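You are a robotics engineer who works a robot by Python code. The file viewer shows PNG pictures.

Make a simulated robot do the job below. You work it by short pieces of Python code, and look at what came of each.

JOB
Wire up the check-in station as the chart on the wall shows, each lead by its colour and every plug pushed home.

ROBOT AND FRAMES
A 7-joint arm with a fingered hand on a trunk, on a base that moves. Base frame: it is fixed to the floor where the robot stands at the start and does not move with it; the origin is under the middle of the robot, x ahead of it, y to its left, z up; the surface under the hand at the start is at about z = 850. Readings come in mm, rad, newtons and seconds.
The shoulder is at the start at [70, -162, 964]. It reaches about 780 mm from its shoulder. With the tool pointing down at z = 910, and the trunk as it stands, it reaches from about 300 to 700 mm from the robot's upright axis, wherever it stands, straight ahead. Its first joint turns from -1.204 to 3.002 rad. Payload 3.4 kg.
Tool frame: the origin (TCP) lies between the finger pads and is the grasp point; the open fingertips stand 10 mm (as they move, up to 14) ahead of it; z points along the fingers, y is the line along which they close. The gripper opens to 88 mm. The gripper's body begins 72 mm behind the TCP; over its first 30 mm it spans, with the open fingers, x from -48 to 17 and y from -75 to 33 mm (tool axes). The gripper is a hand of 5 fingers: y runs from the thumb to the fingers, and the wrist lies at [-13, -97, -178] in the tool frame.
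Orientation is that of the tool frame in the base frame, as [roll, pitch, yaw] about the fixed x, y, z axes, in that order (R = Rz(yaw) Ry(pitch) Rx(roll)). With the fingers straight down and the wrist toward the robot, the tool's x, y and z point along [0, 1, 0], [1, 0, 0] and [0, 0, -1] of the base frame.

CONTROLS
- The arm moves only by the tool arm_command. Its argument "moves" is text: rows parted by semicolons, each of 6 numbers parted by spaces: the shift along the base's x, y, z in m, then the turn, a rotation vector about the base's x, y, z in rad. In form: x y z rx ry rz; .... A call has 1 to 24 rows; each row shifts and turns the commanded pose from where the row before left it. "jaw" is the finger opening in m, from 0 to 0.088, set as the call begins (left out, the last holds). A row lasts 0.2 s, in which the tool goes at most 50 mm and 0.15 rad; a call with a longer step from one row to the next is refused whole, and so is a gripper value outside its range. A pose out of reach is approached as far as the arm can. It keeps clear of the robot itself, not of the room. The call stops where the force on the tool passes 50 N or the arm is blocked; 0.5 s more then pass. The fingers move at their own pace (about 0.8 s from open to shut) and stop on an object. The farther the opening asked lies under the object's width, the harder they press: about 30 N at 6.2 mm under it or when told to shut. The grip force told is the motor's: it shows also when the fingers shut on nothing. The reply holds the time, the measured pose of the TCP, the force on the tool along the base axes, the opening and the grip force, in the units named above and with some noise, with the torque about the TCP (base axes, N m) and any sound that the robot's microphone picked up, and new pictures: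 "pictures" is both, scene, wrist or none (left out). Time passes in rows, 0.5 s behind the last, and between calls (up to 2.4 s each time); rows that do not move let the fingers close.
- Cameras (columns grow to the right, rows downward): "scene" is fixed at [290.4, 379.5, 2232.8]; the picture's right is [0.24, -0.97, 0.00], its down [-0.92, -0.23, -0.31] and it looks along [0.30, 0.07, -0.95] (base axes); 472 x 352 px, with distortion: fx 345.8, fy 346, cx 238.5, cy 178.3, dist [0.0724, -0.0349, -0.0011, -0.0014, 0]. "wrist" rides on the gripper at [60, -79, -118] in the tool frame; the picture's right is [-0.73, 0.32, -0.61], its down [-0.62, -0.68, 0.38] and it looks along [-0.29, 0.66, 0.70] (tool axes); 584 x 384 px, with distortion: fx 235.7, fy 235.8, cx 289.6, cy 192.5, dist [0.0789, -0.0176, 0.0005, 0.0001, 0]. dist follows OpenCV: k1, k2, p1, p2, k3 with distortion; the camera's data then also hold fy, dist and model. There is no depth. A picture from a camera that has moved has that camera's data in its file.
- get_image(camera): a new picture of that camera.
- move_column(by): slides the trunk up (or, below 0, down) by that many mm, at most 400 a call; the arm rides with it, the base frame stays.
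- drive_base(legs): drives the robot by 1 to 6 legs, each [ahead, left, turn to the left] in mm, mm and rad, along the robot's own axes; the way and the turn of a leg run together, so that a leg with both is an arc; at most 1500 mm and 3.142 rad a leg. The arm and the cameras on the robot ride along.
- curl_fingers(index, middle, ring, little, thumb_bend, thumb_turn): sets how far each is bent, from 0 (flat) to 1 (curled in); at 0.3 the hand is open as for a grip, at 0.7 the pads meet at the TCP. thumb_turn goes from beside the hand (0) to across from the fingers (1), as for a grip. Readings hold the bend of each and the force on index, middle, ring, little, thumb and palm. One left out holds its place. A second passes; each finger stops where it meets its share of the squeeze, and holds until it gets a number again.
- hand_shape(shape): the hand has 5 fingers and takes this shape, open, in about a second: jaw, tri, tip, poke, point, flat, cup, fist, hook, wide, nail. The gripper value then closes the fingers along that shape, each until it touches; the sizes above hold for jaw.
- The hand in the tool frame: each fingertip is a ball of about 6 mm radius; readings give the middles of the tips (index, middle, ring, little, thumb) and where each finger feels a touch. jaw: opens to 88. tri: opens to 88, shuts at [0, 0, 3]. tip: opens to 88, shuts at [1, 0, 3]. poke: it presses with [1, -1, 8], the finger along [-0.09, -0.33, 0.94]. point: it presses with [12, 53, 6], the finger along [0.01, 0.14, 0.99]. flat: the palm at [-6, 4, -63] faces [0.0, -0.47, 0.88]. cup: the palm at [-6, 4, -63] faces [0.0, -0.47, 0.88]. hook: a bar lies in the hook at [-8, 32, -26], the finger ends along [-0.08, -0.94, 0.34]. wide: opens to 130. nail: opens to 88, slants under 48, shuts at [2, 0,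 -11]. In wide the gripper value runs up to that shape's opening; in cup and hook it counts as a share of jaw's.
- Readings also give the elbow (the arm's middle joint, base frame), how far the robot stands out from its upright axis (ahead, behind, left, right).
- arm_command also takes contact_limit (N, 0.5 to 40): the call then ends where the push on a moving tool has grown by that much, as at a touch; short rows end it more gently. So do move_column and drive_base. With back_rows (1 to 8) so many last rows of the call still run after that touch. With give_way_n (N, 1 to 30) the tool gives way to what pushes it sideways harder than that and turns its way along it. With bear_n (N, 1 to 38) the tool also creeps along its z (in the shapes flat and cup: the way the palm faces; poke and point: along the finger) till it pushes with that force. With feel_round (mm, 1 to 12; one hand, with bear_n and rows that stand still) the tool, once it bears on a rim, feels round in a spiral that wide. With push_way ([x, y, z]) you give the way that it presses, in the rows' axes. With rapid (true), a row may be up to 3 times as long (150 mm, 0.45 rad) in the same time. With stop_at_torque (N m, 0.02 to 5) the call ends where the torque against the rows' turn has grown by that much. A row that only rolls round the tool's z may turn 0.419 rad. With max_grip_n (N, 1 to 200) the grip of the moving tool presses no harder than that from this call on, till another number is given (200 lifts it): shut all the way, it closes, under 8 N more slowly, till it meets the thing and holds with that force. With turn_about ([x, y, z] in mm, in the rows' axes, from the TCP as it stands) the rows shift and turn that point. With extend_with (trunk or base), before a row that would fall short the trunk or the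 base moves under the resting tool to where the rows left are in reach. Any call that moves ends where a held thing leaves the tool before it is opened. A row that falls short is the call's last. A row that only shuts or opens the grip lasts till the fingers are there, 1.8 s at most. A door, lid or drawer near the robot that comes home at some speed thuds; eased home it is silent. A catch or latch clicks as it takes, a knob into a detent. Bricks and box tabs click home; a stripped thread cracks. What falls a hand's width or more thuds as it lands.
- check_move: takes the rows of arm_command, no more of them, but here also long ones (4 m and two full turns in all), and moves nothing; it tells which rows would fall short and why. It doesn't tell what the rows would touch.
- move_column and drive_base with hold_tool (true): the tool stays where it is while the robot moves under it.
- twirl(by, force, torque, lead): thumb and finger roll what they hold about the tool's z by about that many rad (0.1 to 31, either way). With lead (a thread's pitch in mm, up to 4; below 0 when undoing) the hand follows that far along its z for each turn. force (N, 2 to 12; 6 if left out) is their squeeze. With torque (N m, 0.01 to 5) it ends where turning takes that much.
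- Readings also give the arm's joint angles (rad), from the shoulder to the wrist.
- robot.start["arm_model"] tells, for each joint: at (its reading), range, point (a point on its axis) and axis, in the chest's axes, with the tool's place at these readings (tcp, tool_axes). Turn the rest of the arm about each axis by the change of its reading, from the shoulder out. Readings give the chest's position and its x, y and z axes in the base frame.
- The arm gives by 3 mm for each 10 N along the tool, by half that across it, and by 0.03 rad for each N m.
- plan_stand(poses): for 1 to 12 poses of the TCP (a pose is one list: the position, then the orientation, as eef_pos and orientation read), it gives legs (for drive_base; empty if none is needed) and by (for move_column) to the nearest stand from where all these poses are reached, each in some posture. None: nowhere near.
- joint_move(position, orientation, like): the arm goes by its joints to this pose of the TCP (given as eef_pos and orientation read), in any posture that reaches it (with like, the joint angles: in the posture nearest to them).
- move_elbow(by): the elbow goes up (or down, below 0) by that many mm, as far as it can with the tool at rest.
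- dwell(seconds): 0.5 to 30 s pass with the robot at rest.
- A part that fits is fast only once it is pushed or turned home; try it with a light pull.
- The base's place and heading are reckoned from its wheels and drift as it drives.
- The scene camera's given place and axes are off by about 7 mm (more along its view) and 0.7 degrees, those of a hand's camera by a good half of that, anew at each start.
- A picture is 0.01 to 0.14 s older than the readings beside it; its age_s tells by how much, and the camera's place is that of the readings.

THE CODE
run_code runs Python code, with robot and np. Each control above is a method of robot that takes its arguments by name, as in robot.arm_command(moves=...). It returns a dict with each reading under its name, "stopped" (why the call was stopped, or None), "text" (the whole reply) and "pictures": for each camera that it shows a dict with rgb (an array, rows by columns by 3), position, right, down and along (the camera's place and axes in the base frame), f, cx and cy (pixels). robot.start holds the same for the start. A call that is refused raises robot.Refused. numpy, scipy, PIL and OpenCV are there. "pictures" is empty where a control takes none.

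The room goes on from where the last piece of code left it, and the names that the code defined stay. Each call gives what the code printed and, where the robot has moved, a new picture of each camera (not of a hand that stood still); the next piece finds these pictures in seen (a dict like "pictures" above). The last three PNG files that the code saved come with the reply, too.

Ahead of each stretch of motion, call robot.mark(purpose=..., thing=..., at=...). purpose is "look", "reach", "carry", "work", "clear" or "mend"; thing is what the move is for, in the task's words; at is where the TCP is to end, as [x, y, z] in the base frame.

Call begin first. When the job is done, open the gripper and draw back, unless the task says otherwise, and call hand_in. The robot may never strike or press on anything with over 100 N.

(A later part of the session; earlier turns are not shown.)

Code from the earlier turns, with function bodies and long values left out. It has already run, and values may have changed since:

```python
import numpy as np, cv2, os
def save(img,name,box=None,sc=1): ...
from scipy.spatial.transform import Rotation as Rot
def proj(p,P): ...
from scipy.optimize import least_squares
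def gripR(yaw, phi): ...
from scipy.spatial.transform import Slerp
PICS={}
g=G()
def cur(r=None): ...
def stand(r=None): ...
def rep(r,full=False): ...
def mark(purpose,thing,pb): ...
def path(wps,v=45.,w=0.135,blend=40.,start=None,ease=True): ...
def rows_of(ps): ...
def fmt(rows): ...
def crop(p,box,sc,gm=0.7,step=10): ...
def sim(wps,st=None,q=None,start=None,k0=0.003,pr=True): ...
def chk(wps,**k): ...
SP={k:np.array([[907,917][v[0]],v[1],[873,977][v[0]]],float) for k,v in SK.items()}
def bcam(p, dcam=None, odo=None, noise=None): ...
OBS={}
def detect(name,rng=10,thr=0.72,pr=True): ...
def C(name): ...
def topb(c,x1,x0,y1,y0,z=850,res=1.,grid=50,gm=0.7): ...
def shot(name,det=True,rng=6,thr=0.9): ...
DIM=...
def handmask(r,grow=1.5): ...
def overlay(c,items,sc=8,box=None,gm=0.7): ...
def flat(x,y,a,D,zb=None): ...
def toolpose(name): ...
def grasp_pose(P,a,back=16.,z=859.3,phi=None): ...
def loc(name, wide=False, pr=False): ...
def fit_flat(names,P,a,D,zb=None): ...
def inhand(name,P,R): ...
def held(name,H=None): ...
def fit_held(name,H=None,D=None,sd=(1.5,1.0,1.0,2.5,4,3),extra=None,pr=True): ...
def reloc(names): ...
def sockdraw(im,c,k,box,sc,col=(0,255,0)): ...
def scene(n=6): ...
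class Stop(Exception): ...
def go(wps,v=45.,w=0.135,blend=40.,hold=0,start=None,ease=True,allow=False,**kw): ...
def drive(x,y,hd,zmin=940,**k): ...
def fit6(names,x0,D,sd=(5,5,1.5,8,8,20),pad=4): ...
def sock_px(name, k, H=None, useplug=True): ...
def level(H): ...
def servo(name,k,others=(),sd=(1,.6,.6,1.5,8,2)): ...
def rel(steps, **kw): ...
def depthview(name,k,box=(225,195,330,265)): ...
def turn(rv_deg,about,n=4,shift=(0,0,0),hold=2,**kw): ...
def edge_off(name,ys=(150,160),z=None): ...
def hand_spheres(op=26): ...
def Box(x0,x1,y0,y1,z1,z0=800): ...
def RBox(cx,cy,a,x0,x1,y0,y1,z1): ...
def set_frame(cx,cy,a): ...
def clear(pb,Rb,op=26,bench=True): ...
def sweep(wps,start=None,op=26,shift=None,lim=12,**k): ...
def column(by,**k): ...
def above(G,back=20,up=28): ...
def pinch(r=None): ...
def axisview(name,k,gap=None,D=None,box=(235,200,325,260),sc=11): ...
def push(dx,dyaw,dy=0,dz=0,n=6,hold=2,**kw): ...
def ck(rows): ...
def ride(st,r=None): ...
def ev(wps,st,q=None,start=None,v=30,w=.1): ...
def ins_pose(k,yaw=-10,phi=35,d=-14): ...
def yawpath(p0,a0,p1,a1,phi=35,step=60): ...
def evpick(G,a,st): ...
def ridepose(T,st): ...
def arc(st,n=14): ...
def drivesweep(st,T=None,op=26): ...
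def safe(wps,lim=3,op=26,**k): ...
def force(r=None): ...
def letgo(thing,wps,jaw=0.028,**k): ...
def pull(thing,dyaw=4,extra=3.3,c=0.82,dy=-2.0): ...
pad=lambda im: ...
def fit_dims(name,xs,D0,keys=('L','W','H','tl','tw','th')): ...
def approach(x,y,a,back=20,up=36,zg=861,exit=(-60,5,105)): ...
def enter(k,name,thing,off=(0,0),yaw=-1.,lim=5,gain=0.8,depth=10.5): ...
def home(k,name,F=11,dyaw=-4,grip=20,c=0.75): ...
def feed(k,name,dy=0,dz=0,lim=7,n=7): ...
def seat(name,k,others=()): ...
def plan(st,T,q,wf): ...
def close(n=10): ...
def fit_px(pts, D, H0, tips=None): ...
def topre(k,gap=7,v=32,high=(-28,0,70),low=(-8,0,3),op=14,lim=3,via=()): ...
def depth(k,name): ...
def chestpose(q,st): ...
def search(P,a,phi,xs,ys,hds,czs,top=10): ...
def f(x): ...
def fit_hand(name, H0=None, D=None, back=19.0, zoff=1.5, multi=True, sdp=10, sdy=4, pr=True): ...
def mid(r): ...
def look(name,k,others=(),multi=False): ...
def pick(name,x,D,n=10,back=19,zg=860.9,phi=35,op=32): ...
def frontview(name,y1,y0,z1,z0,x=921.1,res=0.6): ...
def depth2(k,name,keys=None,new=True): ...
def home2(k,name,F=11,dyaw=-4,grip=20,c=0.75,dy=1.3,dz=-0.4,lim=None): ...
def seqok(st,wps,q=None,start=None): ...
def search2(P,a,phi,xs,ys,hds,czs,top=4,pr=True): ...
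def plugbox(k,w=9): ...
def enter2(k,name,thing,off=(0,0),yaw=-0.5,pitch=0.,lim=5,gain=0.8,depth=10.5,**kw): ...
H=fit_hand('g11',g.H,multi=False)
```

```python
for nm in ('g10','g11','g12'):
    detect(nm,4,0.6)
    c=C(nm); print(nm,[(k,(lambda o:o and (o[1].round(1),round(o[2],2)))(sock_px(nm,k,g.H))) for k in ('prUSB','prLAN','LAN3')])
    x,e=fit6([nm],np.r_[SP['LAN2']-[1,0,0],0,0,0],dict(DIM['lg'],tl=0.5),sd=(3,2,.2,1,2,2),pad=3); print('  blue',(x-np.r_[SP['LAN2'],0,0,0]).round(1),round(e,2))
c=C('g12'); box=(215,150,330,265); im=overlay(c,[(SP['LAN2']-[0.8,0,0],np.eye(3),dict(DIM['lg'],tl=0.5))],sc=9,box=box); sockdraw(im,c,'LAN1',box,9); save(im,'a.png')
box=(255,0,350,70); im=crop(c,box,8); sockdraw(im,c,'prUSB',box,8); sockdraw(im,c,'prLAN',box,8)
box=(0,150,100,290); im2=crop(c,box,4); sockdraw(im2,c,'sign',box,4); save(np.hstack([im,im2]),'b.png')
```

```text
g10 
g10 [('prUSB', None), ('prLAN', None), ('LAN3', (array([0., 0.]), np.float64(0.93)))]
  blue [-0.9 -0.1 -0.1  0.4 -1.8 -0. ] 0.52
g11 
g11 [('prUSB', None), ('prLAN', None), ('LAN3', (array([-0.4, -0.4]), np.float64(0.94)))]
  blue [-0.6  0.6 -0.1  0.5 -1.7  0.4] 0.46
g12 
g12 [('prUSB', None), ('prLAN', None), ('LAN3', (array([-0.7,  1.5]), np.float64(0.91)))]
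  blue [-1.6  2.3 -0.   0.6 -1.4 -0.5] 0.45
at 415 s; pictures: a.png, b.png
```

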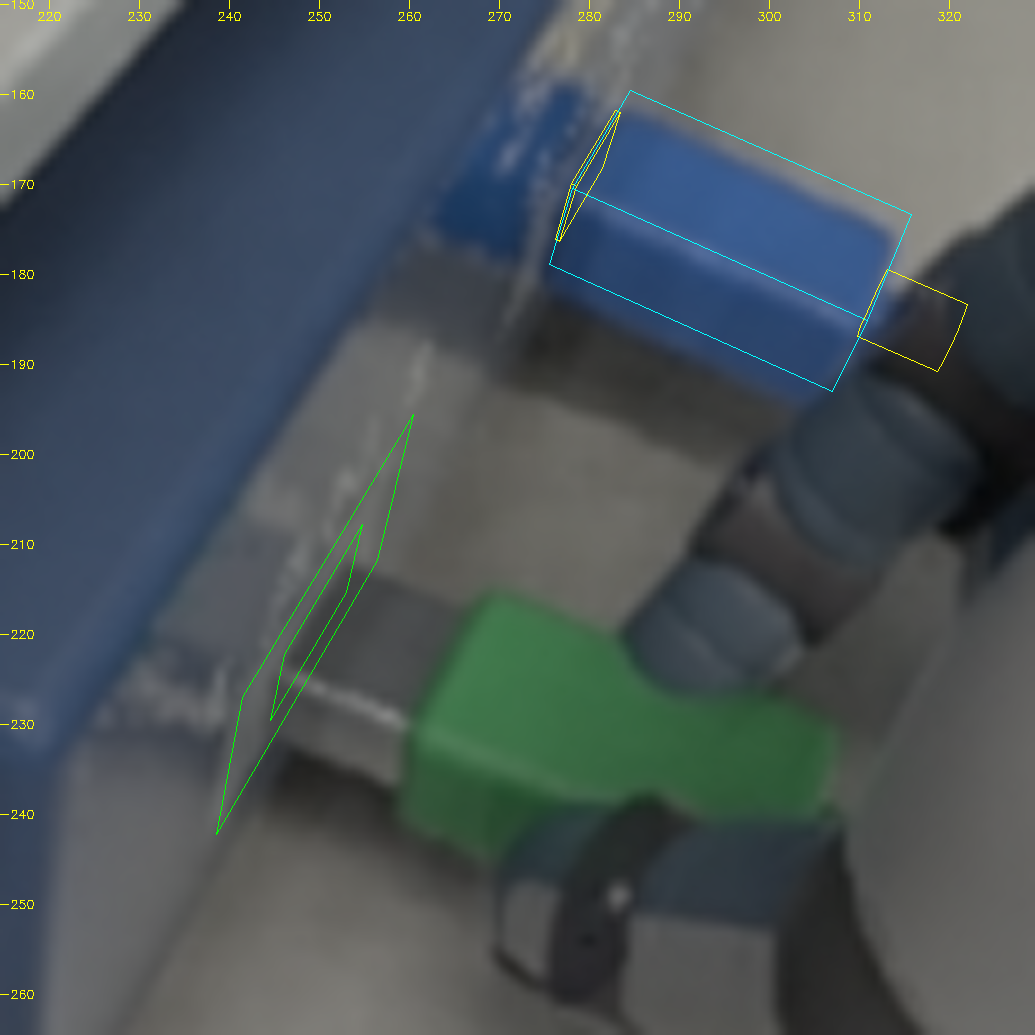

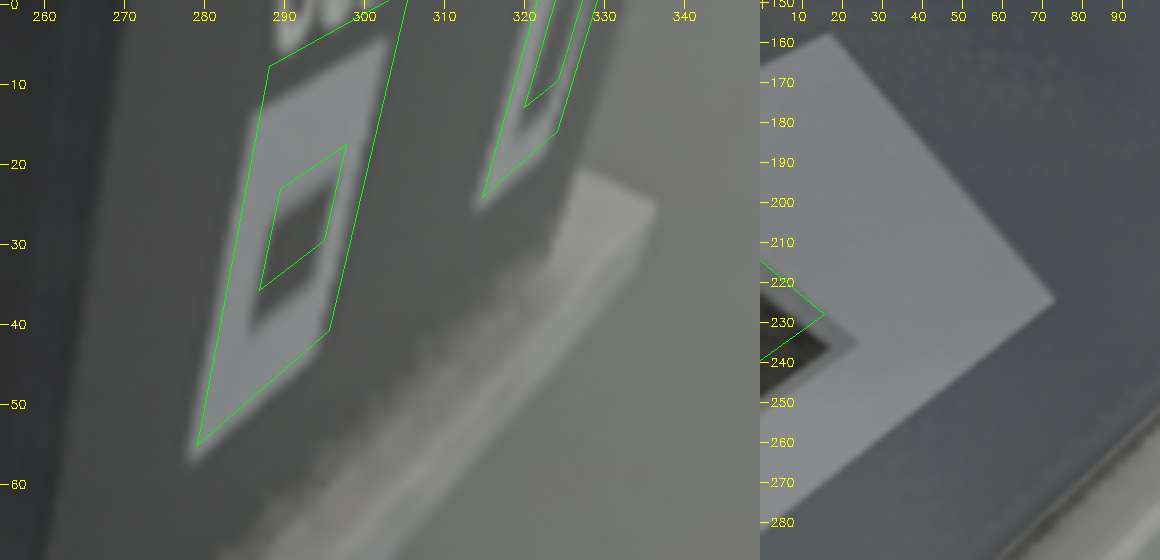

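```python
def quadpts(k,a,b0,b1): return SP[k]+np.array([[0,a,b1],[0,-a,b1],[0,-a,b0],[0,a,b0]])
def clipproj(c,X,n=12):
    # projected outline of a planar polygon; points outside the lens model are pulled in
    Q=np.concatenate([X[i]+(X[(i+1)%len(X)]-X[i])*np.linspace(0,1,n,endpoint=False)[:,None] for i in range(len(X))]); uv=proj(c,Q); return uv[~np.isnan(uv[:,0])]
def edges(name,k,nz,rng=4.):
    # edge points of a socket plate: (3D point, image normal, measured pixel)
    c=bcam(PICS[name],noise=nz); I=cv2.GaussianBlur(c['rgb'].mean(2).astype(np.float32),(0,0),0.5); X=quadpts(k,14,-10,10); hm=handmask(PICS[name]['r']); out=[]; cen=proj(c,SP[k])[0]
    from scipy.ndimage import map_coordinates
    for i in range(4):
        a,b=X[i],X[(i+1)%4]
        for t in np.linspace(.15,.85,6):
            P=a+(b-a)*t; uv,u2,u3=proj(c,[P,P+(b-a)*.02,P+(SP[k]-P)*.05])
            if np.isnan(uv).any() or not(6<uv[0]<578 and 6<uv[1]<378) or hm[int(uv[1]),int(uv[0])]: continue
            d=(u2-uv)/np.linalg.norm(u2-uv); nn=np.array([-d[1],d[0]]); nn*=np.sign(nn@(u3-uv))
            s=np.arange(-rng,rng+.01,.25); v=np.mean([map_coordinates(I,[uv[1]+s*nn[1]+e*d[1],uv[0]+s*nn[0]+e*d[0]],order=1,mode='nearest') for e in(-1,0,1)],0); gr=np.gradient(v,s); j=gr.argmax()
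            if 1<j<len(s)-2 and gr[j]>6:
                w=np.clip(gr[max(0,j-4):j+5]-0.5*gr[j],0,None); out.append((P,nn,uv+nn*(w@s[max(0,j-4):j+5]/w.sum())))
    return out
def loc2(name,keys,nz0=None,pts=(),pr=True):
    p=PICS[name]; nz=np.zeros(6) if nz0 is None else np.array(nz0,float); sd=np.array([1.2,1.2,1.2,.002,.002,.002])
    def solve(E,nz):
        def f(z):
            c=bcam(p,noise=z); o=[z/sd]
            if E: o.append(np.einsum('ij,ij->i',proj(c,[e[0] for e in E])-np.array([e[2] for e in E]),np.array([e[1] for e in E]))/0.6)
            if len(pts): o.append(((proj(c,[a for a,b in pts])-np.array([b for a,b in pts]))/0.7).ravel())
            return np.nan_to_num(np.concatenate(o))
        s=least_squares(f,nz,loss='soft_l1',f_scale=1.5,x_scale=sd); return s.x,s
    if len(pts): nz,_=solve([],nz)
    for rng in (7,4,3):
        E=[e for k in keys for e in edges(name,k,nz,rng)]; nz,s=solve(E,nz)
    p['nz']=nz
    if pr: print('   loc2',name,len(E),nz[:3].round(1),np.degrees(nz[3:]).round(2),'rms %.2f'%np.sqrt(np.mean(s.fun[6:]**2)))
    return nz
q=quadpts('sign',14,-10,10)
loc2('g12',['sign','prUSB','prLAN'],pts=[(q[1],(17.5,158)),(q[2],(73.5,224.5))])
for nm in ('g10','g11'): loc2(nm,['sign','prUSB','prLAN'])
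for nm in ('g10','g11','g12'):
    x,e=fit6([nm],np.r_[SP['LAN2']-[1,0,0],0,0,0],dict(DIM['lg'],tl=0.5),sd=(3,2,.2,1,2,2),pad=3); print(nm,'  blue',(x-np.r_[SP['LAN2'],0,0,0]).round(1),round(e,2))
    H=fit_hand(nm,g.H,D=dict(g.D,tl=(11.9 if nm=='g10' else 6)),multi=False); P,R=held(nm,H); print('    front',(P-SP['LAN1']).round(1),'tip',(P+R[:,0]*11.9-SP['LAN1']).round(1),Rot.from_matrix(R).as_euler('xyz',degrees=True).round(1),'tcp',toolpose(nm)[0].round(1))
c=C('g12'); box=(225,190,315,255); im=overlay(c,[(P,R,g.D)],sc=12,box=box); sockdraw(im,c,'LAN1',box,12); save(im,'a.png')
```

```text
loc2 g12 43 [-0.6 -0.7  1.8] [-0.06 -0.3  -0.18] rms 0.97
   loc2 g10 24 [-0.  -0.2 -1. ] [ 0.01 -0.01 -0.  ] rms 0.27
   loc2 g11 34 [-0.5 -0.4 -0.9] [ 0.04 -0.01 -0.03] rms 0.23
g10   blue [-1.1 -0.4 -0.1  0.4 -2.   0.2] 0.53
   hand: pinch in plug [-18.3   0.1   2.3] rpy [ 1.3 -9.1 -2.4] line -1.8 rms 0.62
    front [-18.4  -0.5  -1.3] tip [-6.5 -1.3 -1.7] [ 0.5  2.  -3.6] tcp [ 866.8 -274.   879.5]
g11   blue [-1.  -0.2 -0.1  0.5 -1.8  0.3] 0.46
   hand: pinch in plug [-16.4   0.1   3.6] rpy [  1.5 -11.7  -0.9] line 0.1 rms 0.57
    front [-11.5  -0.4  -0.2] tip [ 0.4 -0.4  0.1] [ 0.9 -1.8  0.1] tcp [ 874.9 -274.9  879.2]
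g12   blue [-2.3 -0.7 -0.   0.3 -0.8 -0.2] 0.43
   hand: pinch in plug [-15.2   0.    3.3] rpy [  1.2 -15.1   1.3] line 0.9 rms 0.56
    front [-11.3   1.2   3.1] tip [0.6 1.6 4.1] [ 1.1 -4.8  2.3] tcp [ 876.2 -274.   882. ]
at 415 s; pictures: a.png
```

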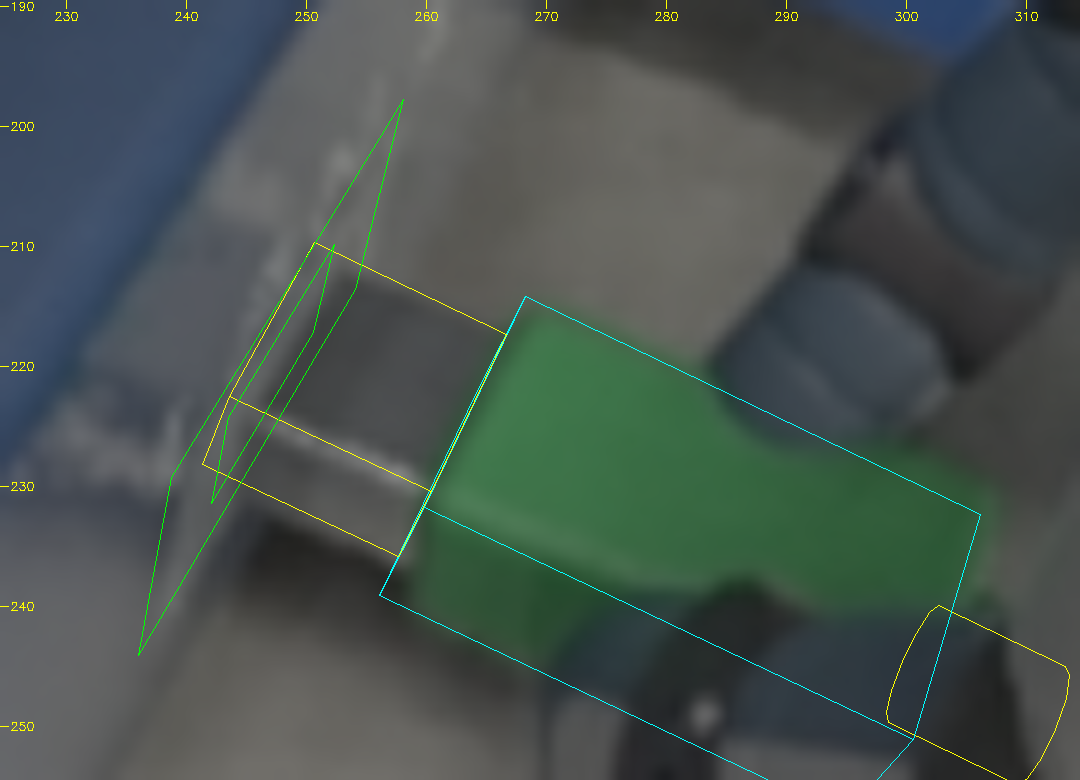

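```python
def depth3(k,name,keys,tl=None):
    shot(name,det=False); OBS[name]={}; loc2(name,keys,nz0=None)
    H=fit_held(name,g.H,D=dict(g.D,tl=2),sd=(2,.6,.8,2,4,3),pr=False); Pn,Rn=held(name,H); g.gap=gap=SP[k][0]-Pn[0]
    print('   gap %.1f depth %.1f'%(gap,g.D['tl']-gap),'off',(Pn-SP[k])[1:].round(1),'tip',(Pn+Rn[:,0]*g.D['tl']-SP[k]).round(1),'rpy',Rot.from_matrix(Rn).as_euler('xyz',degrees=True).round(1),'pinch',pinch()[0].round(1),'tcp',toolpose(name)[0].round(1))
    return axisview(name,k,gap,box=(225,195,315,260),sc=8)
r=turn([0,0,-4],SP['LAN1'],n=4,shift=(2.5,0,0),hold=2)
save(depth3('LAN1','g13',['prUSB','prLAN','LAN3']),'a.png')
```

```text
t 416.0 tcp [ 880.5 -272.7  880.8] yaw/tilt/roll [-3.1, 25.0, -0.2] F [-4.5  2.6  0.6] w 12.6 gf 12.1 q [ 0.87  1.42 -1.34  0.99  0.89 -1.04  2.34] stop: None
     mean force: [-4.45, 0.8, 0.71]
     touch: [[0.9, 8.3, 2.1], -, -, -, [1.2, -6.7, 1.5]]
     joints allow a turn about the tool's z of: [0.524, -1.222]
     stops so far: 1, the hardest at 54 N
    [8.9, 0.1, 0.0, 0.0, 10.6, 0.1] [1.7, 9.5, 2.1] [1.3, -11.1, 2.1] M [0.022 0.005 0.04 ]
   loc2 g13 47 [-0.9  1.6  0.3] [-0.01 -0.08  0.03] rms 0.62
   gap 9.3 depth 2.6 off [2.2 2. ] tip [2.5 1.3 2.5] rpy [ 0.1 -2.7 -4.1] pinch [ 882.8 -272.1  879.5] tcp [ 878.8 -270.9  881.4]
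at 416 s; pictures: scene, wrist, a.png
```

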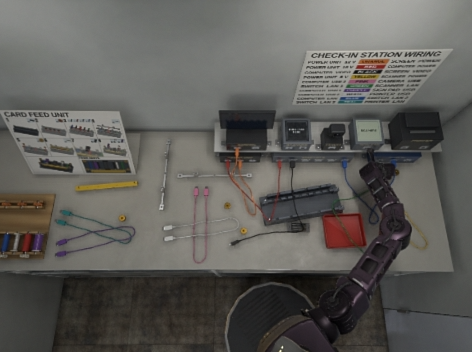

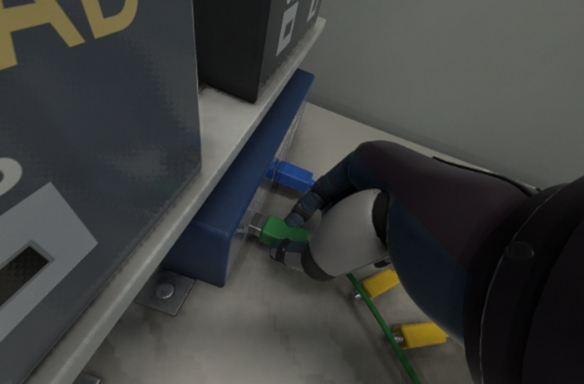

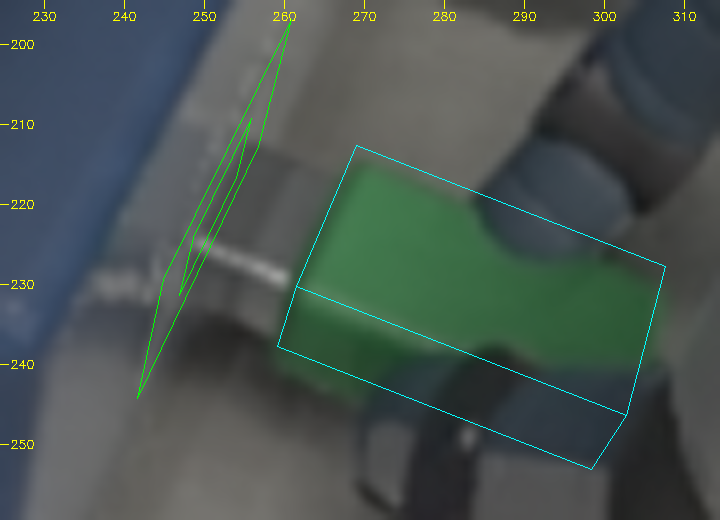

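```python
def clr(op=14):
    d=clear(*cur(),op); print('   clear',{k:(round(v[0],1),int(v[1])) for k,v in d.items() if v[0]<15})
clr()
r=push(7,0,dy=-0.3,dz=0.2,n=5,hold=2,contact_limit=7)
save(depth3('LAN1','g14',['prUSB','prLAN','LAN3']),'a.png'); clr()
```

```text
clear {'signp': (np.float64(12.0), 27)}
t 417.6 tcp [ 885.3 -273.   881.3] yaw/tilt/roll [-3.2, 25.0, -0.2] F [-9.1  2.   0.7] w 12.5 gf 12.1 q [ 0.88  1.39 -1.34  0.93  0.89 -1.03  2.3 ] stop: None
     mean force: [-8.98, -0.06, 0.48]
     touch: [[1.3, 8.9, 1.9], -, -, -, [-0.9, -6.5, 1.9]]
     joints allow a turn about the tool's z of: [0.349, -1.222]
     stops so far: 1, the hardest at 54 N
    [9.1, 0.0, 0.1, 0.0, 11.1, 0.0] [1.7, 9.5, 2.1] [-0.7, -9.8, 2.3] M [ 0.005 -0.022  0.02 ]
   pinch [ 886.7 -272.9  879.5] line 3.0
   loc2 g14 45 [-0.2  0.3  0.3] [-0.    0.04  0.01] rms 0.76
   gap 4.5 depth 7.4 off [0.7 2.7] tip [7.3 0.3 3.6] rpy [-0.2 -4.7 -2.1] pinch [ 886.7 -272.9  879.5] tcp [ 884.7 -273.1  881.9]
   clear {'switch': (np.float64(11.3), 16), 'signp': (np.float64(7.4), 27)}
at 418 s; pictures: scene, wrist, a.png
```

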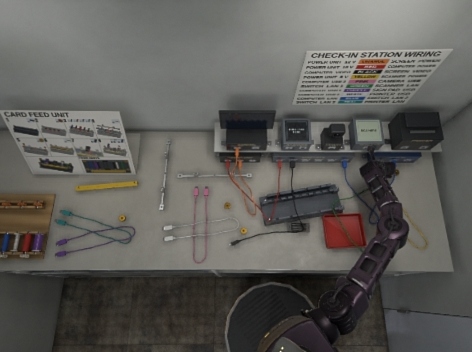

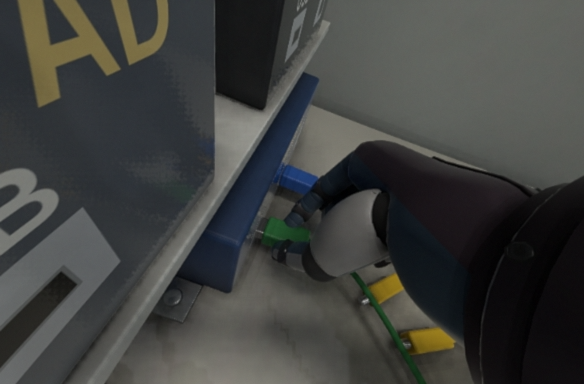

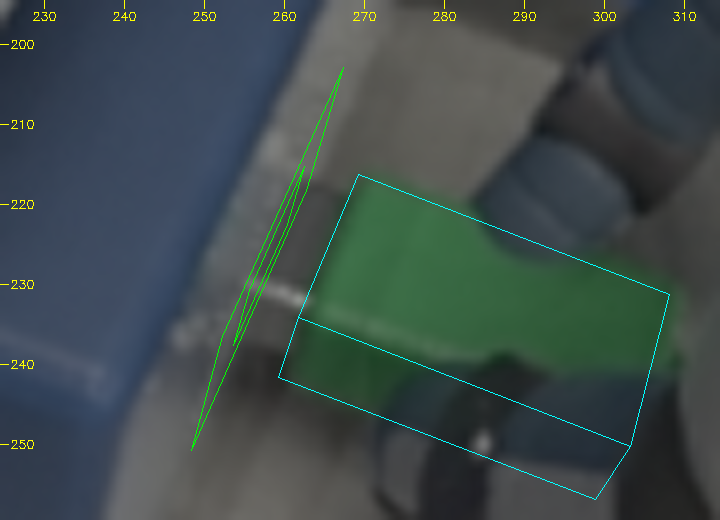

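```python
r=turn([0,-3,-1],pinch()[0],n=5,shift=(7,0.2,-0.4),hold=2,jaw=0.0,max_grip_n=14); print(pinch()[0].round(1),force().round(1))
save(depth3('LAN1','g15',['prUSB','prLAN','LAN3']),'a.png'); clr()
```

```text
t 419.1 tcp [ 889.9 -273.8  880.9] yaw/tilt/roll [-4.2, 27.8, -0.3] F [-11.2   2.4   0.6] w 12.1 gf 13.7 q [ 0.87  1.38 -1.34  0.92  0.86 -1.01  2.38] stop: None
     mean force: [-10.65, -0.54, 0.69]
     touch: [[1.0, 10.1, 1.9], -, -, -, [-0.1, -6.3, 1.6]]
     joints allow a turn about the tool's z of: [0.349, -1.222]
     heard: snap
     stops so far: 1, the hardest at 54 N
    [10.8, 0.1, 0.0, 0.0, 13.2, 0.0] [1.7, 9.5, 2.1] [0.2, -9.1, 2.6] M [-0.003  0.032  0.   ]
[ 891.8 -274.1  879.3] [-10.5   2.    0.7]
   loc2 g15 46 [0.3 0.5 0.6] [0.   0.1  0.13] rms 1.11
   gap -3.3 depth 15.2 off [0.4 1.7] tip [15.2 -0.1  1.9] rpy [-0.5 -1.3 -2.5] pinch [ 891.8 -274.1  879.3] tcp [ 890.3 -272.9  881. ]
   clear {'switch': (np.float64(6.4), 16), 'signp': (np.float64(8.1), 27)}
at 419 s; pictures: scene, wrist, a.png
```

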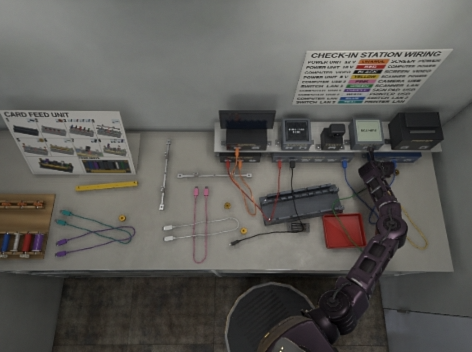

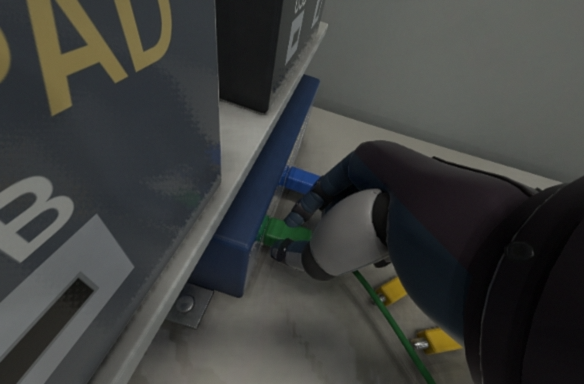

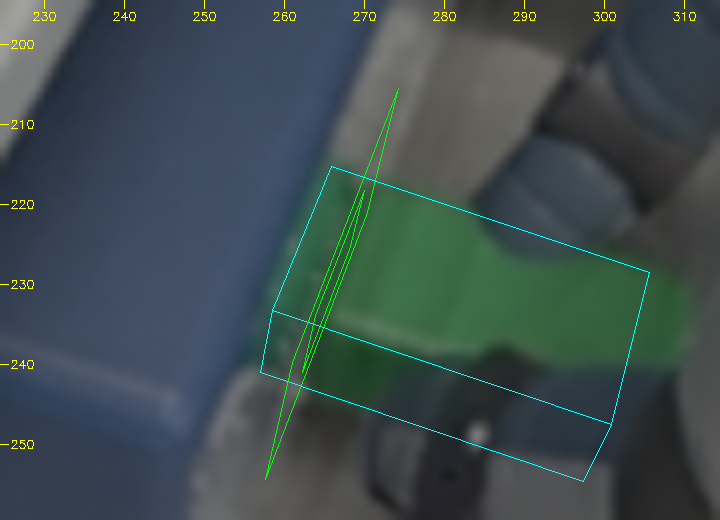

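```python
pull('green lead, first plug',dyaw=3,extra=3.0,c=.6,dy=-1.3)
save(depth3('LAN1','g16',['prUSB','prLAN','LAN3']),'a.png')
save(topb(C('g16'),880,700,-180,-340,res=0.2,z=856,grid=20),'b.png')
```

```text
t 420.6 tcp [ 886.7 -272.8  879.8] yaw/tilt/roll [-1.0, 28.1, -0.3] F [2.  1.  0.8] w 12.1 gf 14.1 q [ 0.83  1.44 -1.35  1.02  0.84 -0.97  2.4 ] stop: None
     mean force: [2.66, 1.0, -0.12]
     touch: [[1.3, 9.1, 2.7], -, -, -, [2.8, -6.5, 2.1]]
     joints allow a turn about the tool's z of: [0.524, -1.222]
     stops so far: 1, the hardest at 54 N
    [11.0, 0.0, 0.0, 0.1, 11.6, 0.0] [1.7, 9.5, 2.1] [2.6, -10.2, 1.6] M [ 0.01  -0.002  0.05 ]
   pinch [ 889.5 -272.5  879.2] line -2.6
   PULL 2.8 N, pinch moved -2.3
   loc2 g16 57 [-1.3  1.9  1. ] [-0.02 -0.07  0.01] rms 0.67
   gap 1.8 depth 10.1 off [2.6 2.1] tip [10.1  2.1  3. ] rpy [ 0.4 -4.3 -2.7] pinch [ 889.5 -272.5  879.2] tcp [ 885.9 -270.6  880.5]
at 421 s; pictures: scene, wrist, a.png, b.png
```

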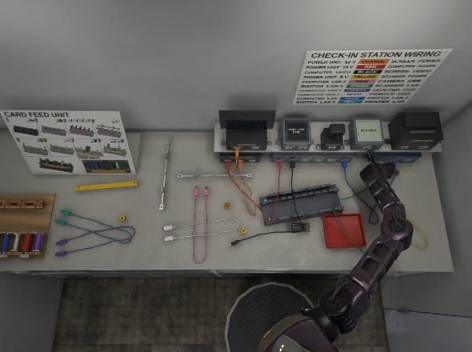

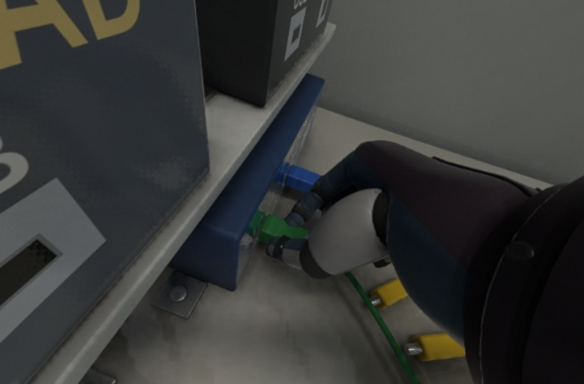

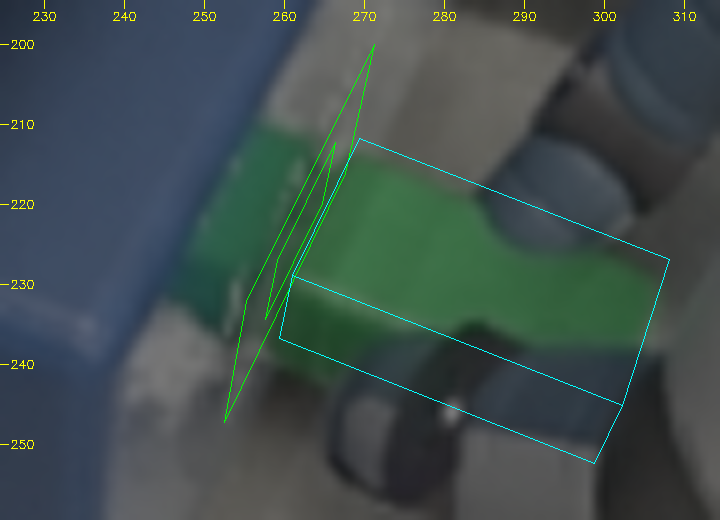

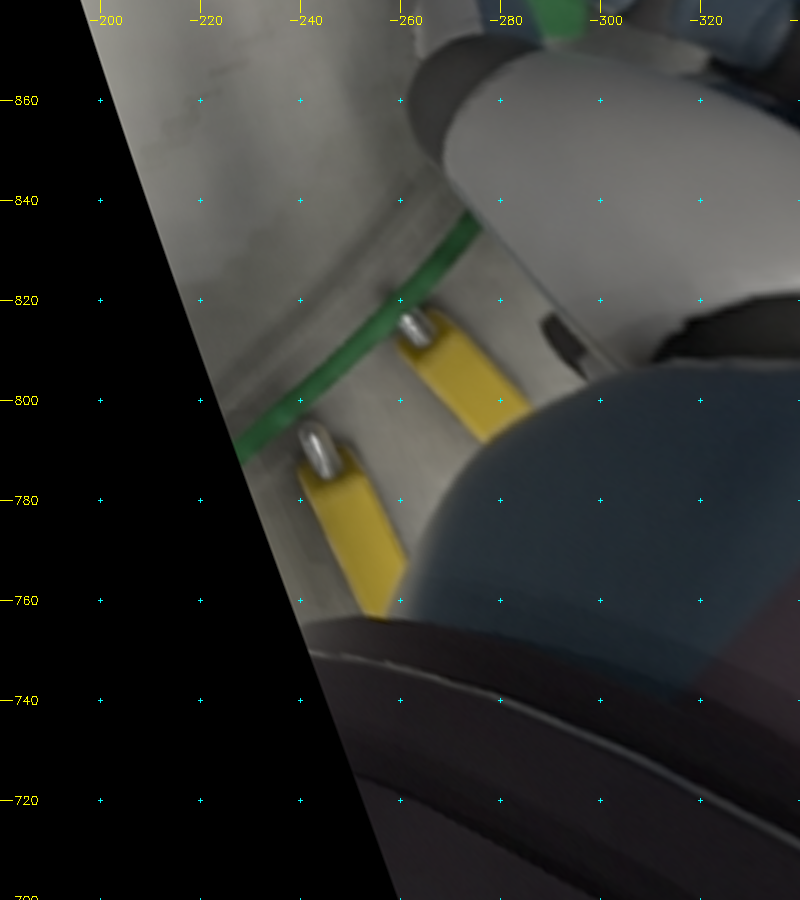

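```python
Dy=DIM['po']; plugbox('LAN1')
G=grasp_pose([785,-245,0],24,19,861.2,31); A=above(G,8,40)
p_,R_=cur(); wps=[(p_+[-16,0,42],R_),(A[0]+[30,-8,18],gripR(15,30)),A]
sim(wps+[G]); sweep(wps,op=29); print(chk(wps))
mark('clear','green lead, first plug',wps[0][0])
rel([(1.5,-0.8,0.6),(0,0,0)],jaw=0.029)
mark('reach','yellow lead, first plug',G[0])
go(wps,v=32,blend=22,hold=1)
shot('y1',rng=4); loc('y1',pr=True)
xs,Dyy=fit_dims('y1',[[785,-245,24],[813,-263,42]],Dy,keys=('L','W','H','tl'))
save(overlay(C('y1'),[flat(*x_,Dyy)+(Dyy,) for x_ in xs],box=(210,190,330,290),sc=8),'a.png')
x,e=fit6(['y1'],np.r_[SP['LAN1']-[1,0,0],0,0,0],dict(DIM['lg'],tl=0.5),sd=(4,1,1,2,2,2),pad=3); print('seat',(x-np.r_[SP['LAN1'],0,0,0]).round(1),e)
```

```text
[ 871. -273.  922.] err 0.0 marg 0.36 [ 0.87  1.55 -1.32  1.18  0.85 -1.06  2.39] elbow [ 536. -197. 1173.] low 1143.0
   [ 790. -264.  919.] err 0.0 marg 0.32 [ 0.76  1.87 -1.52  1.67  0.62 -0.76  2.68] elbow [ 473. -236. 1237.] low 1173.0
   [ 760. -256.  901.] err 0.0 marg 0.16 [ 0.84  1.93 -1.71  1.76  0.34 -0.63  2.84] elbow [ 454. -244. 1241.] low 1237.0
   [ 768. -253.  861.] err 0.0 marg 0.07 [ 0.97  1.82 -1.89  1.66  0.25 -0.63  2.93] elbow [ 472. -240. 1211.] low 1211.0
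   clearance: {'switch': (10, 16, [887.0, -273.0, 880.0]), 'p_LAN1': (4, 0, [887.0, -273.0, 880.0])}
every row is in reach
t 421.5 tcp [ 887.7 -273.4  880. ] yaw/tilt/roll [-1.2, 28.1, -0.3] F [-0.4 -0.6 -0.7] w 29.6 gf 0.0 q [ 0.84  1.43 -1.34  1.    0.85 -0.97  2.4 ] stop: None
     joints allow a turn about the tool's z of: [0.524, -1.222]
     stops so far: 1, the hardest at 54 N
    [0.0, 0.1, 0.0, 0.0, 0.0, 0.0] [0.8, 19.8, 2.7] [1.5, -21.5, 2.4]
t 423.4 tcp [ 759.4 -258.3  903.1] yaw/tilt/roll [23.9, 30.8, 0.2] F [ 0.4  0.9 -0.1] w 30.8 gf 0.0 q [ 0.86  1.94 -1.72  1.78  0.35 -0.64  2.83] stop: None
     joints allow a turn about the tool's z of: [1.92, -0.873]
     stops so far: 1, the hardest at 54 N
y1  LAN1(-0.5,0.2|0.59) LAN2(-0.5,0.2|0.49) LAN3(-0.8,0.0|0.98)
   loc y1 [ 0.1  0.2 -0.1] [-0.03 -0.   -0.03] rms 0.15
[ 787.8 -248.2   25.6  814.4 -267.4   43.1   28.8   11.3    8.2    9.8] rms 0.64
seat [-0.9 -0.2 -0.   0.8 -0.3 -1.9] 0.5791391802767003
at 423 s; pictures: scene, wrist, a.png
```

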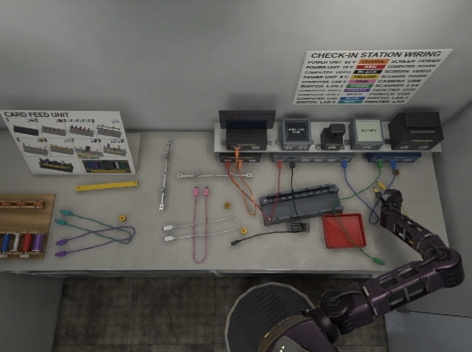

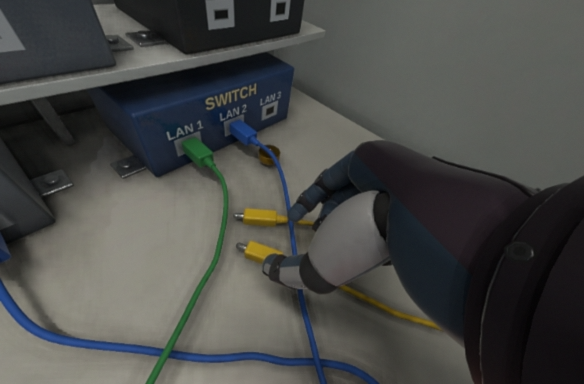

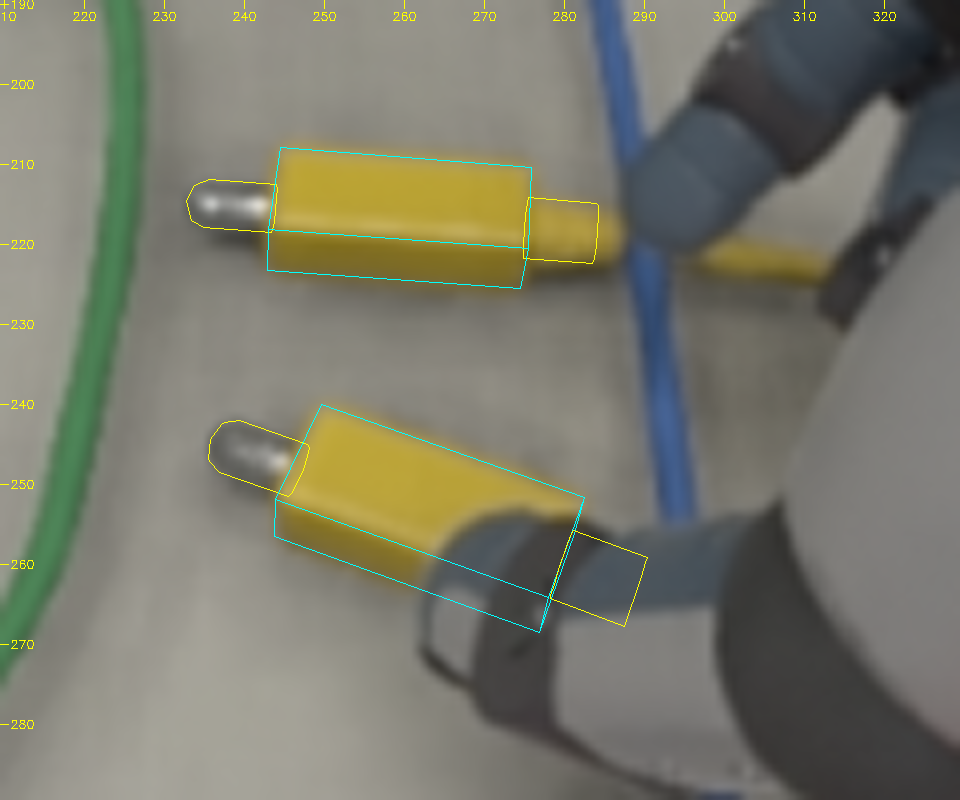

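```python
DIM['py']=dict(DIM['po'],L=28.8,W=11.0,H=9.6,tl=9.9); D=DIM['py']
x,e=fit_flat(['y1'],xs[0],xs[0][2],D); print(x.round(1),e); xy2,e=fit_flat(['y1'],xs[1],xs[1][2],D); print(xy2.round(1),e)
def pick2(name,x,D,n=10,back=19,zg=861.0,phi=35,op=32,jaw=None,zt=861.2):
    G=grasp_pose([x[0],x[1],0],x[2],back,zg,phi); t0=toolpose(name); assert sweep([G],op=op,start=t0)>2
    kw=dict(jaw=jaw) if jaw else {}
    r=go([(G[0]+[0,0,10]+(t0[0]-G[0])*[0.1,0.1,0],G[1]),G],v=13,blend=8,start=t0,hold=1,**kw)
    if max(r['finger forces'])>6: raise Stop('finger pressed on something')
    z=cur()[0][2]; tch=bool(r.get('touch') and any(a is not None for a in r['touch']))
    dz=1.9 if tch else (zt-z if abs(zt-z)>0.9 else 0)
    if dz: rel([(0,0,dz)])
    r=rep(robot.arm_command(moves='0 0 0 0 0 0',jaw=0.0,max_grip_n=n)); print('   ',r['finger forces'],r['fingertips'][0],r['fingertips'][4])
    g.D=D; g.n=n; nm=name+'_g'; shot(nm,rng=5); loc(nm)
    H=inhand(nm,*flat(*x,D)); H=fit_hand(nm,H,multi=False,sdp=3); g.H=g.H0=level(H)
    if g.r['gripper_force']<0.6*n: print('   WEAK GRIP')
    return np.hstack([overlay(C(name),[flat(*x,D)+(D,)]),overlay(C(nm),[held(nm,H)+(D,)])])
save(pick2('y1',x,D,n=10,back=19,zg=860.8,phi=30,op=26,jaw=0.026),'a.png')
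```

```text
[ 787.3 -247.8   25.6] 0.5772244864595932
[ 813.7 -266.8   43.3] 0.6985488142086225
   clearance: all over 12
t 424.7 tcp [ 770.8 -254.8  860.9] yaw/tilt/roll [25.5, 30.2, 0.0] F [ 0.5 -0.1  0.1] w 22.7 gf 0.2 q [ 0.95  1.82 -1.88  1.65  0.25 -0.61  2.92] stop: None
     joints allow a turn about the tool's z of: [1.92, -0.873]
     stops so far: 1, the hardest at 54 N
t 426.3 tcp [ 770.9 -254.7  860.6] yaw/tilt/roll [25.5, 30.1, 0.0] F [-0.2  0.1  1.5] w 5.1 gf 5.1 q [ 0.95  1.82 -1.88  1.65  0.25 -0.61  2.92] stop: None
     mean force: [-0.51, 0.07, 0.48]
     touch: [[0.7, 5.2, 3.8], -, -, -, [0.1, -7.7, 2.8]]
     joints allow a turn about the tool's z of: [1.92, -0.873]
     stops so far: 1, the hardest at 54 N
    [4.6, 0.0, 0.1, 0.0, 5.0, 0.0] [0.5, 9.1, 3.8] [0.2, -12.0, 3.3]
y1_g  LAN1(1.0,0.2|0.56) LAN2(1.2,0.2|0.48) LAN3(0.5,0.2|0.98)
   hand: pinch in plug [-17.1  -0.1   1.9] rpy [-2.8 -3.8 -0.8] line 1.4 rms 0.91
   WEAK GRIP
at 426 s; pictures: scene, wrist, a.png
```

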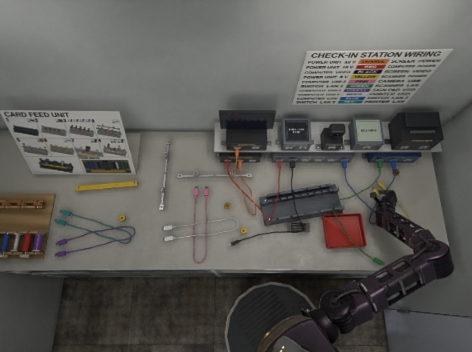

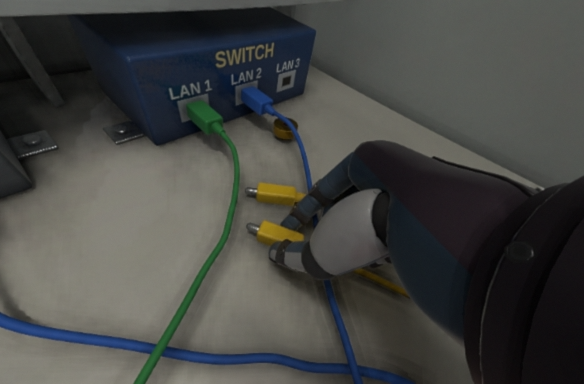

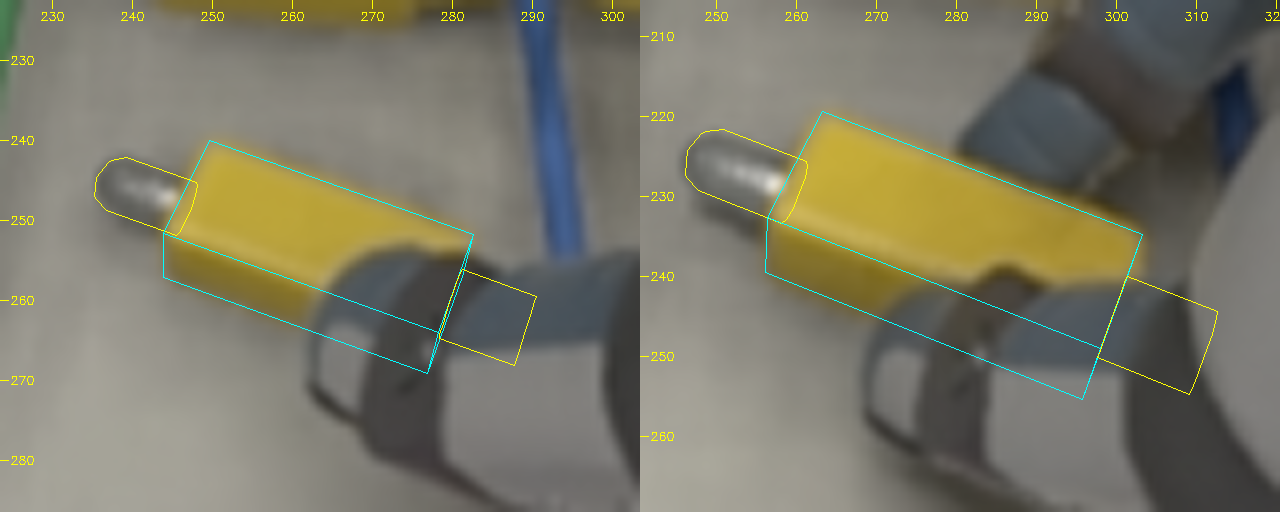

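```python
p_,R_=cur(); st0=stand()
wps=[(p_+[5,3,22],R_),(p_+[40,12,70],gripR(20,32)),(np.array([835,-250,1000.]),gripR(5,34))]
q,mm,ww=sim(wps); sweep(wps,op=11); print(chk(wps))
for dy,cz in ((395,1190),(395,1230),(370,1190),(370,1230)):
    st=(183,111+dy,36,cz); s=(wps[-1][0]+[0,st[1]-st0[1],cz-st0[3]],wps[-1][1])
    for ph in (22,30):
        o=ev([(np.array([880,111,976.]),gripR(0,ph)),(np.array([906,113,976.]),gripR(-14,ph))],st,q=q,start=s); print(st,ph,[(round(float(k[0]),1),round(float(k[1]),2)) for k in o],o[-1][3].round(2))
```

```text
[ 776. -252.  883.] err 0.0 marg 0.10 [ 0.98  1.85 -1.82  1.66  0.36 -0.61  2.76] elbow [ 466. -242. 1220.] low 1212.0
   [ 811. -243.  931.] err 0.0 marg 0.24 [ 0.98  1.85 -1.62  1.65  0.6  -0.76  2.56] elbow [ 470. -240. 1224.] low 1220.0
   [ 835. -250. 1000.] err 0.0 marg 0.30 [ 1.03  1.82 -1.38  1.61  0.78 -1.12  2.47] elbow [ 479. -235. 1223.] low 1223.0
   clearance: all over 12
every row is in reach
(183, 506, 36, 1190) 22 [(0.0, 0.16), (0.0, 0.03)] [ 1.19  1.27 -1.2   0.68  0.76 -1.38  2.06]
(183, 506, 36, 1190) 30 [(0.0, 0.27), (0.0, 0.09)] [ 1.12  1.39 -1.25  0.92  0.76 -1.33  2.31]
(183, 506, 36, 1230) 22 [(0.0, 0.26), (0.0, 0.14)] [ 1.15  1.23 -1.3   0.6   0.85 -1.27  2.11]
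(183, 506, 36, 1230) 30 [(0.0, 0.3), (0.0, 0.19)] [ 1.08  1.34 -1.35  0.85  0.82 -1.22  2.38]
(183, 481, 36, 1190) 22 [(0.0, 0.1), (11.3, 0.0)] [ 1.19  1.28 -1.21  0.79  0.76 -1.41  2.14]
(183, 481, 36, 1190) 30 [(0.0, 0.2), (0.0, 0.02)] [ 1.12  1.38 -1.24  1.    0.75 -1.4   2.37]
(183, 481, 36, 1230) 22 [(0.0, 0.2), (0.0, 0.07)] [ 1.14  1.24 -1.29  0.72  0.83 -1.34  2.2 ]
(183, 481, 36, 1230) 30 [(0.0, 0.29), (0.0, 0.12)] [ 1.08  1.34 -1.34  0.93  0.79 -1.29  2.44]
at 426 s; pictures: scene, wrist
```

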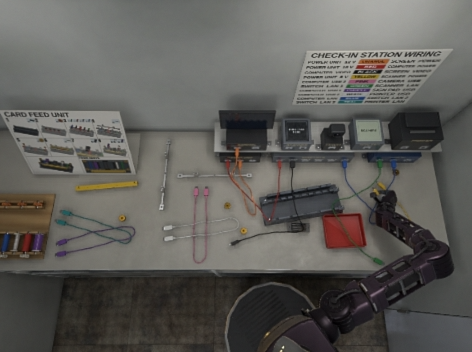

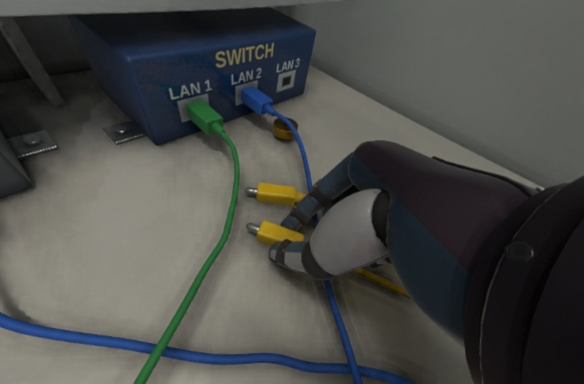

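```python
wps=[(p_+[3,2,20],R_),(p_+[38,12,55],gripR(20,32)),(np.array([835,-235,965.]),gripR(7,34))]
safe(wps,op=11)
mark('carry','yellow lead, first plug',SP['scPOW']+[-36,0,5])
rows=[np.zeros(6)]+rows_of(path(wps,24,0.135,15.,None,True))
r=rep(robot.arm_command(moves=fmt(rows),jaw=0.0,max_grip_n=17)); print(r['finger forces'],r['fingertips'][0],r['fingertips'][4])
shot('y2',det=False); H=fit_hand('y2',g.H); save(overlay(C('y2'),[held('y2',H)+(D,)]),'a.png')
```

```text
clearance: all over 12
t 428.3 tcp [ 834.9 -236.3  966.1] yaw/tilt/roll [7.5, 33.9, 0.0] F [ 0.3  0.5 -0.3] w 5.1 gf 7.6 q [ 0.97  1.79 -1.43  1.65  0.71 -1.06  2.58] stop: None
     touch: [[1.1, 6.0, 4.2], -, -, -, [0.3, -7.2, 3.4]]
     joints allow a turn about the tool's z of: [0.873, -1.396]
     stops so far: 1, the hardest at 54 N
[8.1, 0.0, 0.1, 0.1, 8.2, 0.1] [0.3, 8.6, 4.3] [0.8, -10.9, 2.9]
   hand: pinch in plug [-17.4  -0.5   2.3] rpy [-1.1 -8.1  1. ] line 1.2 rms 0.92
at 428 s; pictures: scene, wrist, a.png
```

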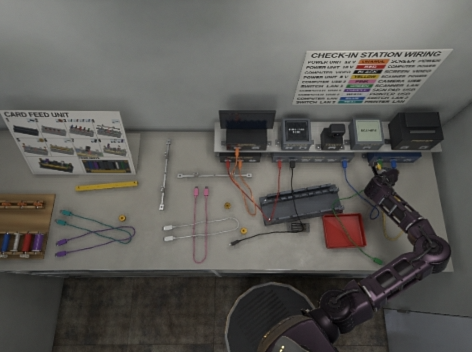

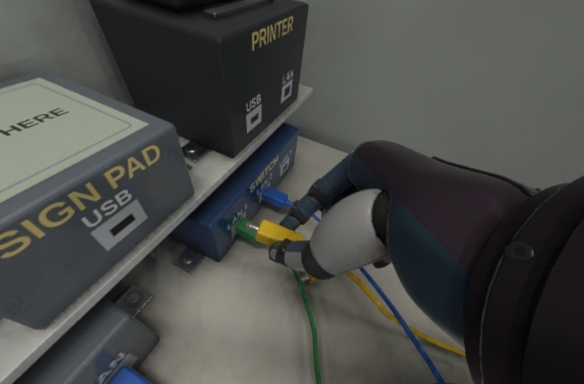

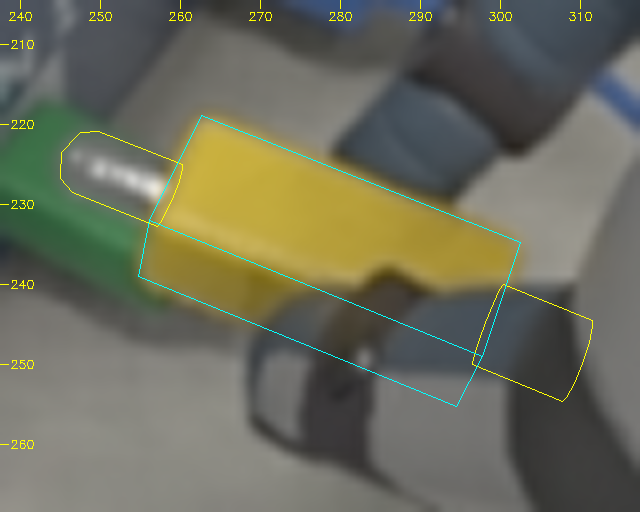

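```python
g.H=g.H0=level(H)
column(40)
st=(183,500,36); assert drivesweep(st,op=11)>30
drive(*st)
shot('y3',rng=10,thr=.85); reloc(['y3']); H=fit_hand('y3',g.H); print(g.r['finger forces'])
c=scene(8); save(topb(c,960,440,400,-540,res=0.7),'a.png'); save(overlay(C('y3'),[held('y3',H)+(D,)]),'b.png')
```

```text
t 429.6 tcp [ 835.4 -236.1 1003.8] yaw/tilt/roll [7.5, 33.9, -0.1] F [ 0.8 -0.5  0. ] w 5.1 gf 7.4 q [ 0.99  1.8  -1.43  1.66  0.71 -1.07  2.57] stop: None
     touch: [[0.7, 5.2, 4.2], -, -, -, [-0.4, -6.4, 3.0]]
     stops so far: 1, the hardest at 54 N
   drive: clearance (71, 'scanner', 0, [839.0, 113.0, 1004.0]) base x max 183 hand [[835.0, -236.0, 1004.0], [838.0, -33.0, 1004.0], [839.0, 142.0, 1004.0]]
t 432.2 tcp [ 837.4  135.8 1003.6] yaw/tilt/roll [7.4, 33.9, 0.1] F [0.2 0.4 0.7] w 4.4 gf 7.3 q [ 0.99  1.8  -1.42  1.65  0.72 -1.08  2.57] stop: None
     touch: [[1.0, 5.4, 3.9], -, -, -, [-0.4, -6.3, 2.6]]
     stops so far: 1, the hardest at 54 N
   stand [ 180.2  497.1   36.  1227.6]
y3  cPOW(-5.0,0.0|0.55) cVID(0.0,10.0|0.20) USB1(-5.5,-2.0|0.74) USB2(-6.0,-2.2|0.68) USB3(-6.2,-3.0|0.66) scPOW(-4.8,-1.0|0.98) scLAN(-5.2,-1.2|0.95) cam(-6.5,-2.0|0.94) sign(-9.2,-2.8|0.83)
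   odo 0.67 [4.7 4.1 0. ] rms 0.27
   hand: pinch in plug [-16.9  -0.2   2.7] rpy [ 1.4 -9.7  1.1] line 2.2 rms 1.02
[8.3, 0.0, 0.1, 0.0, 8.4, 0.1]
at 432 s; pictures: scene, wrist, a.png, b.png
```

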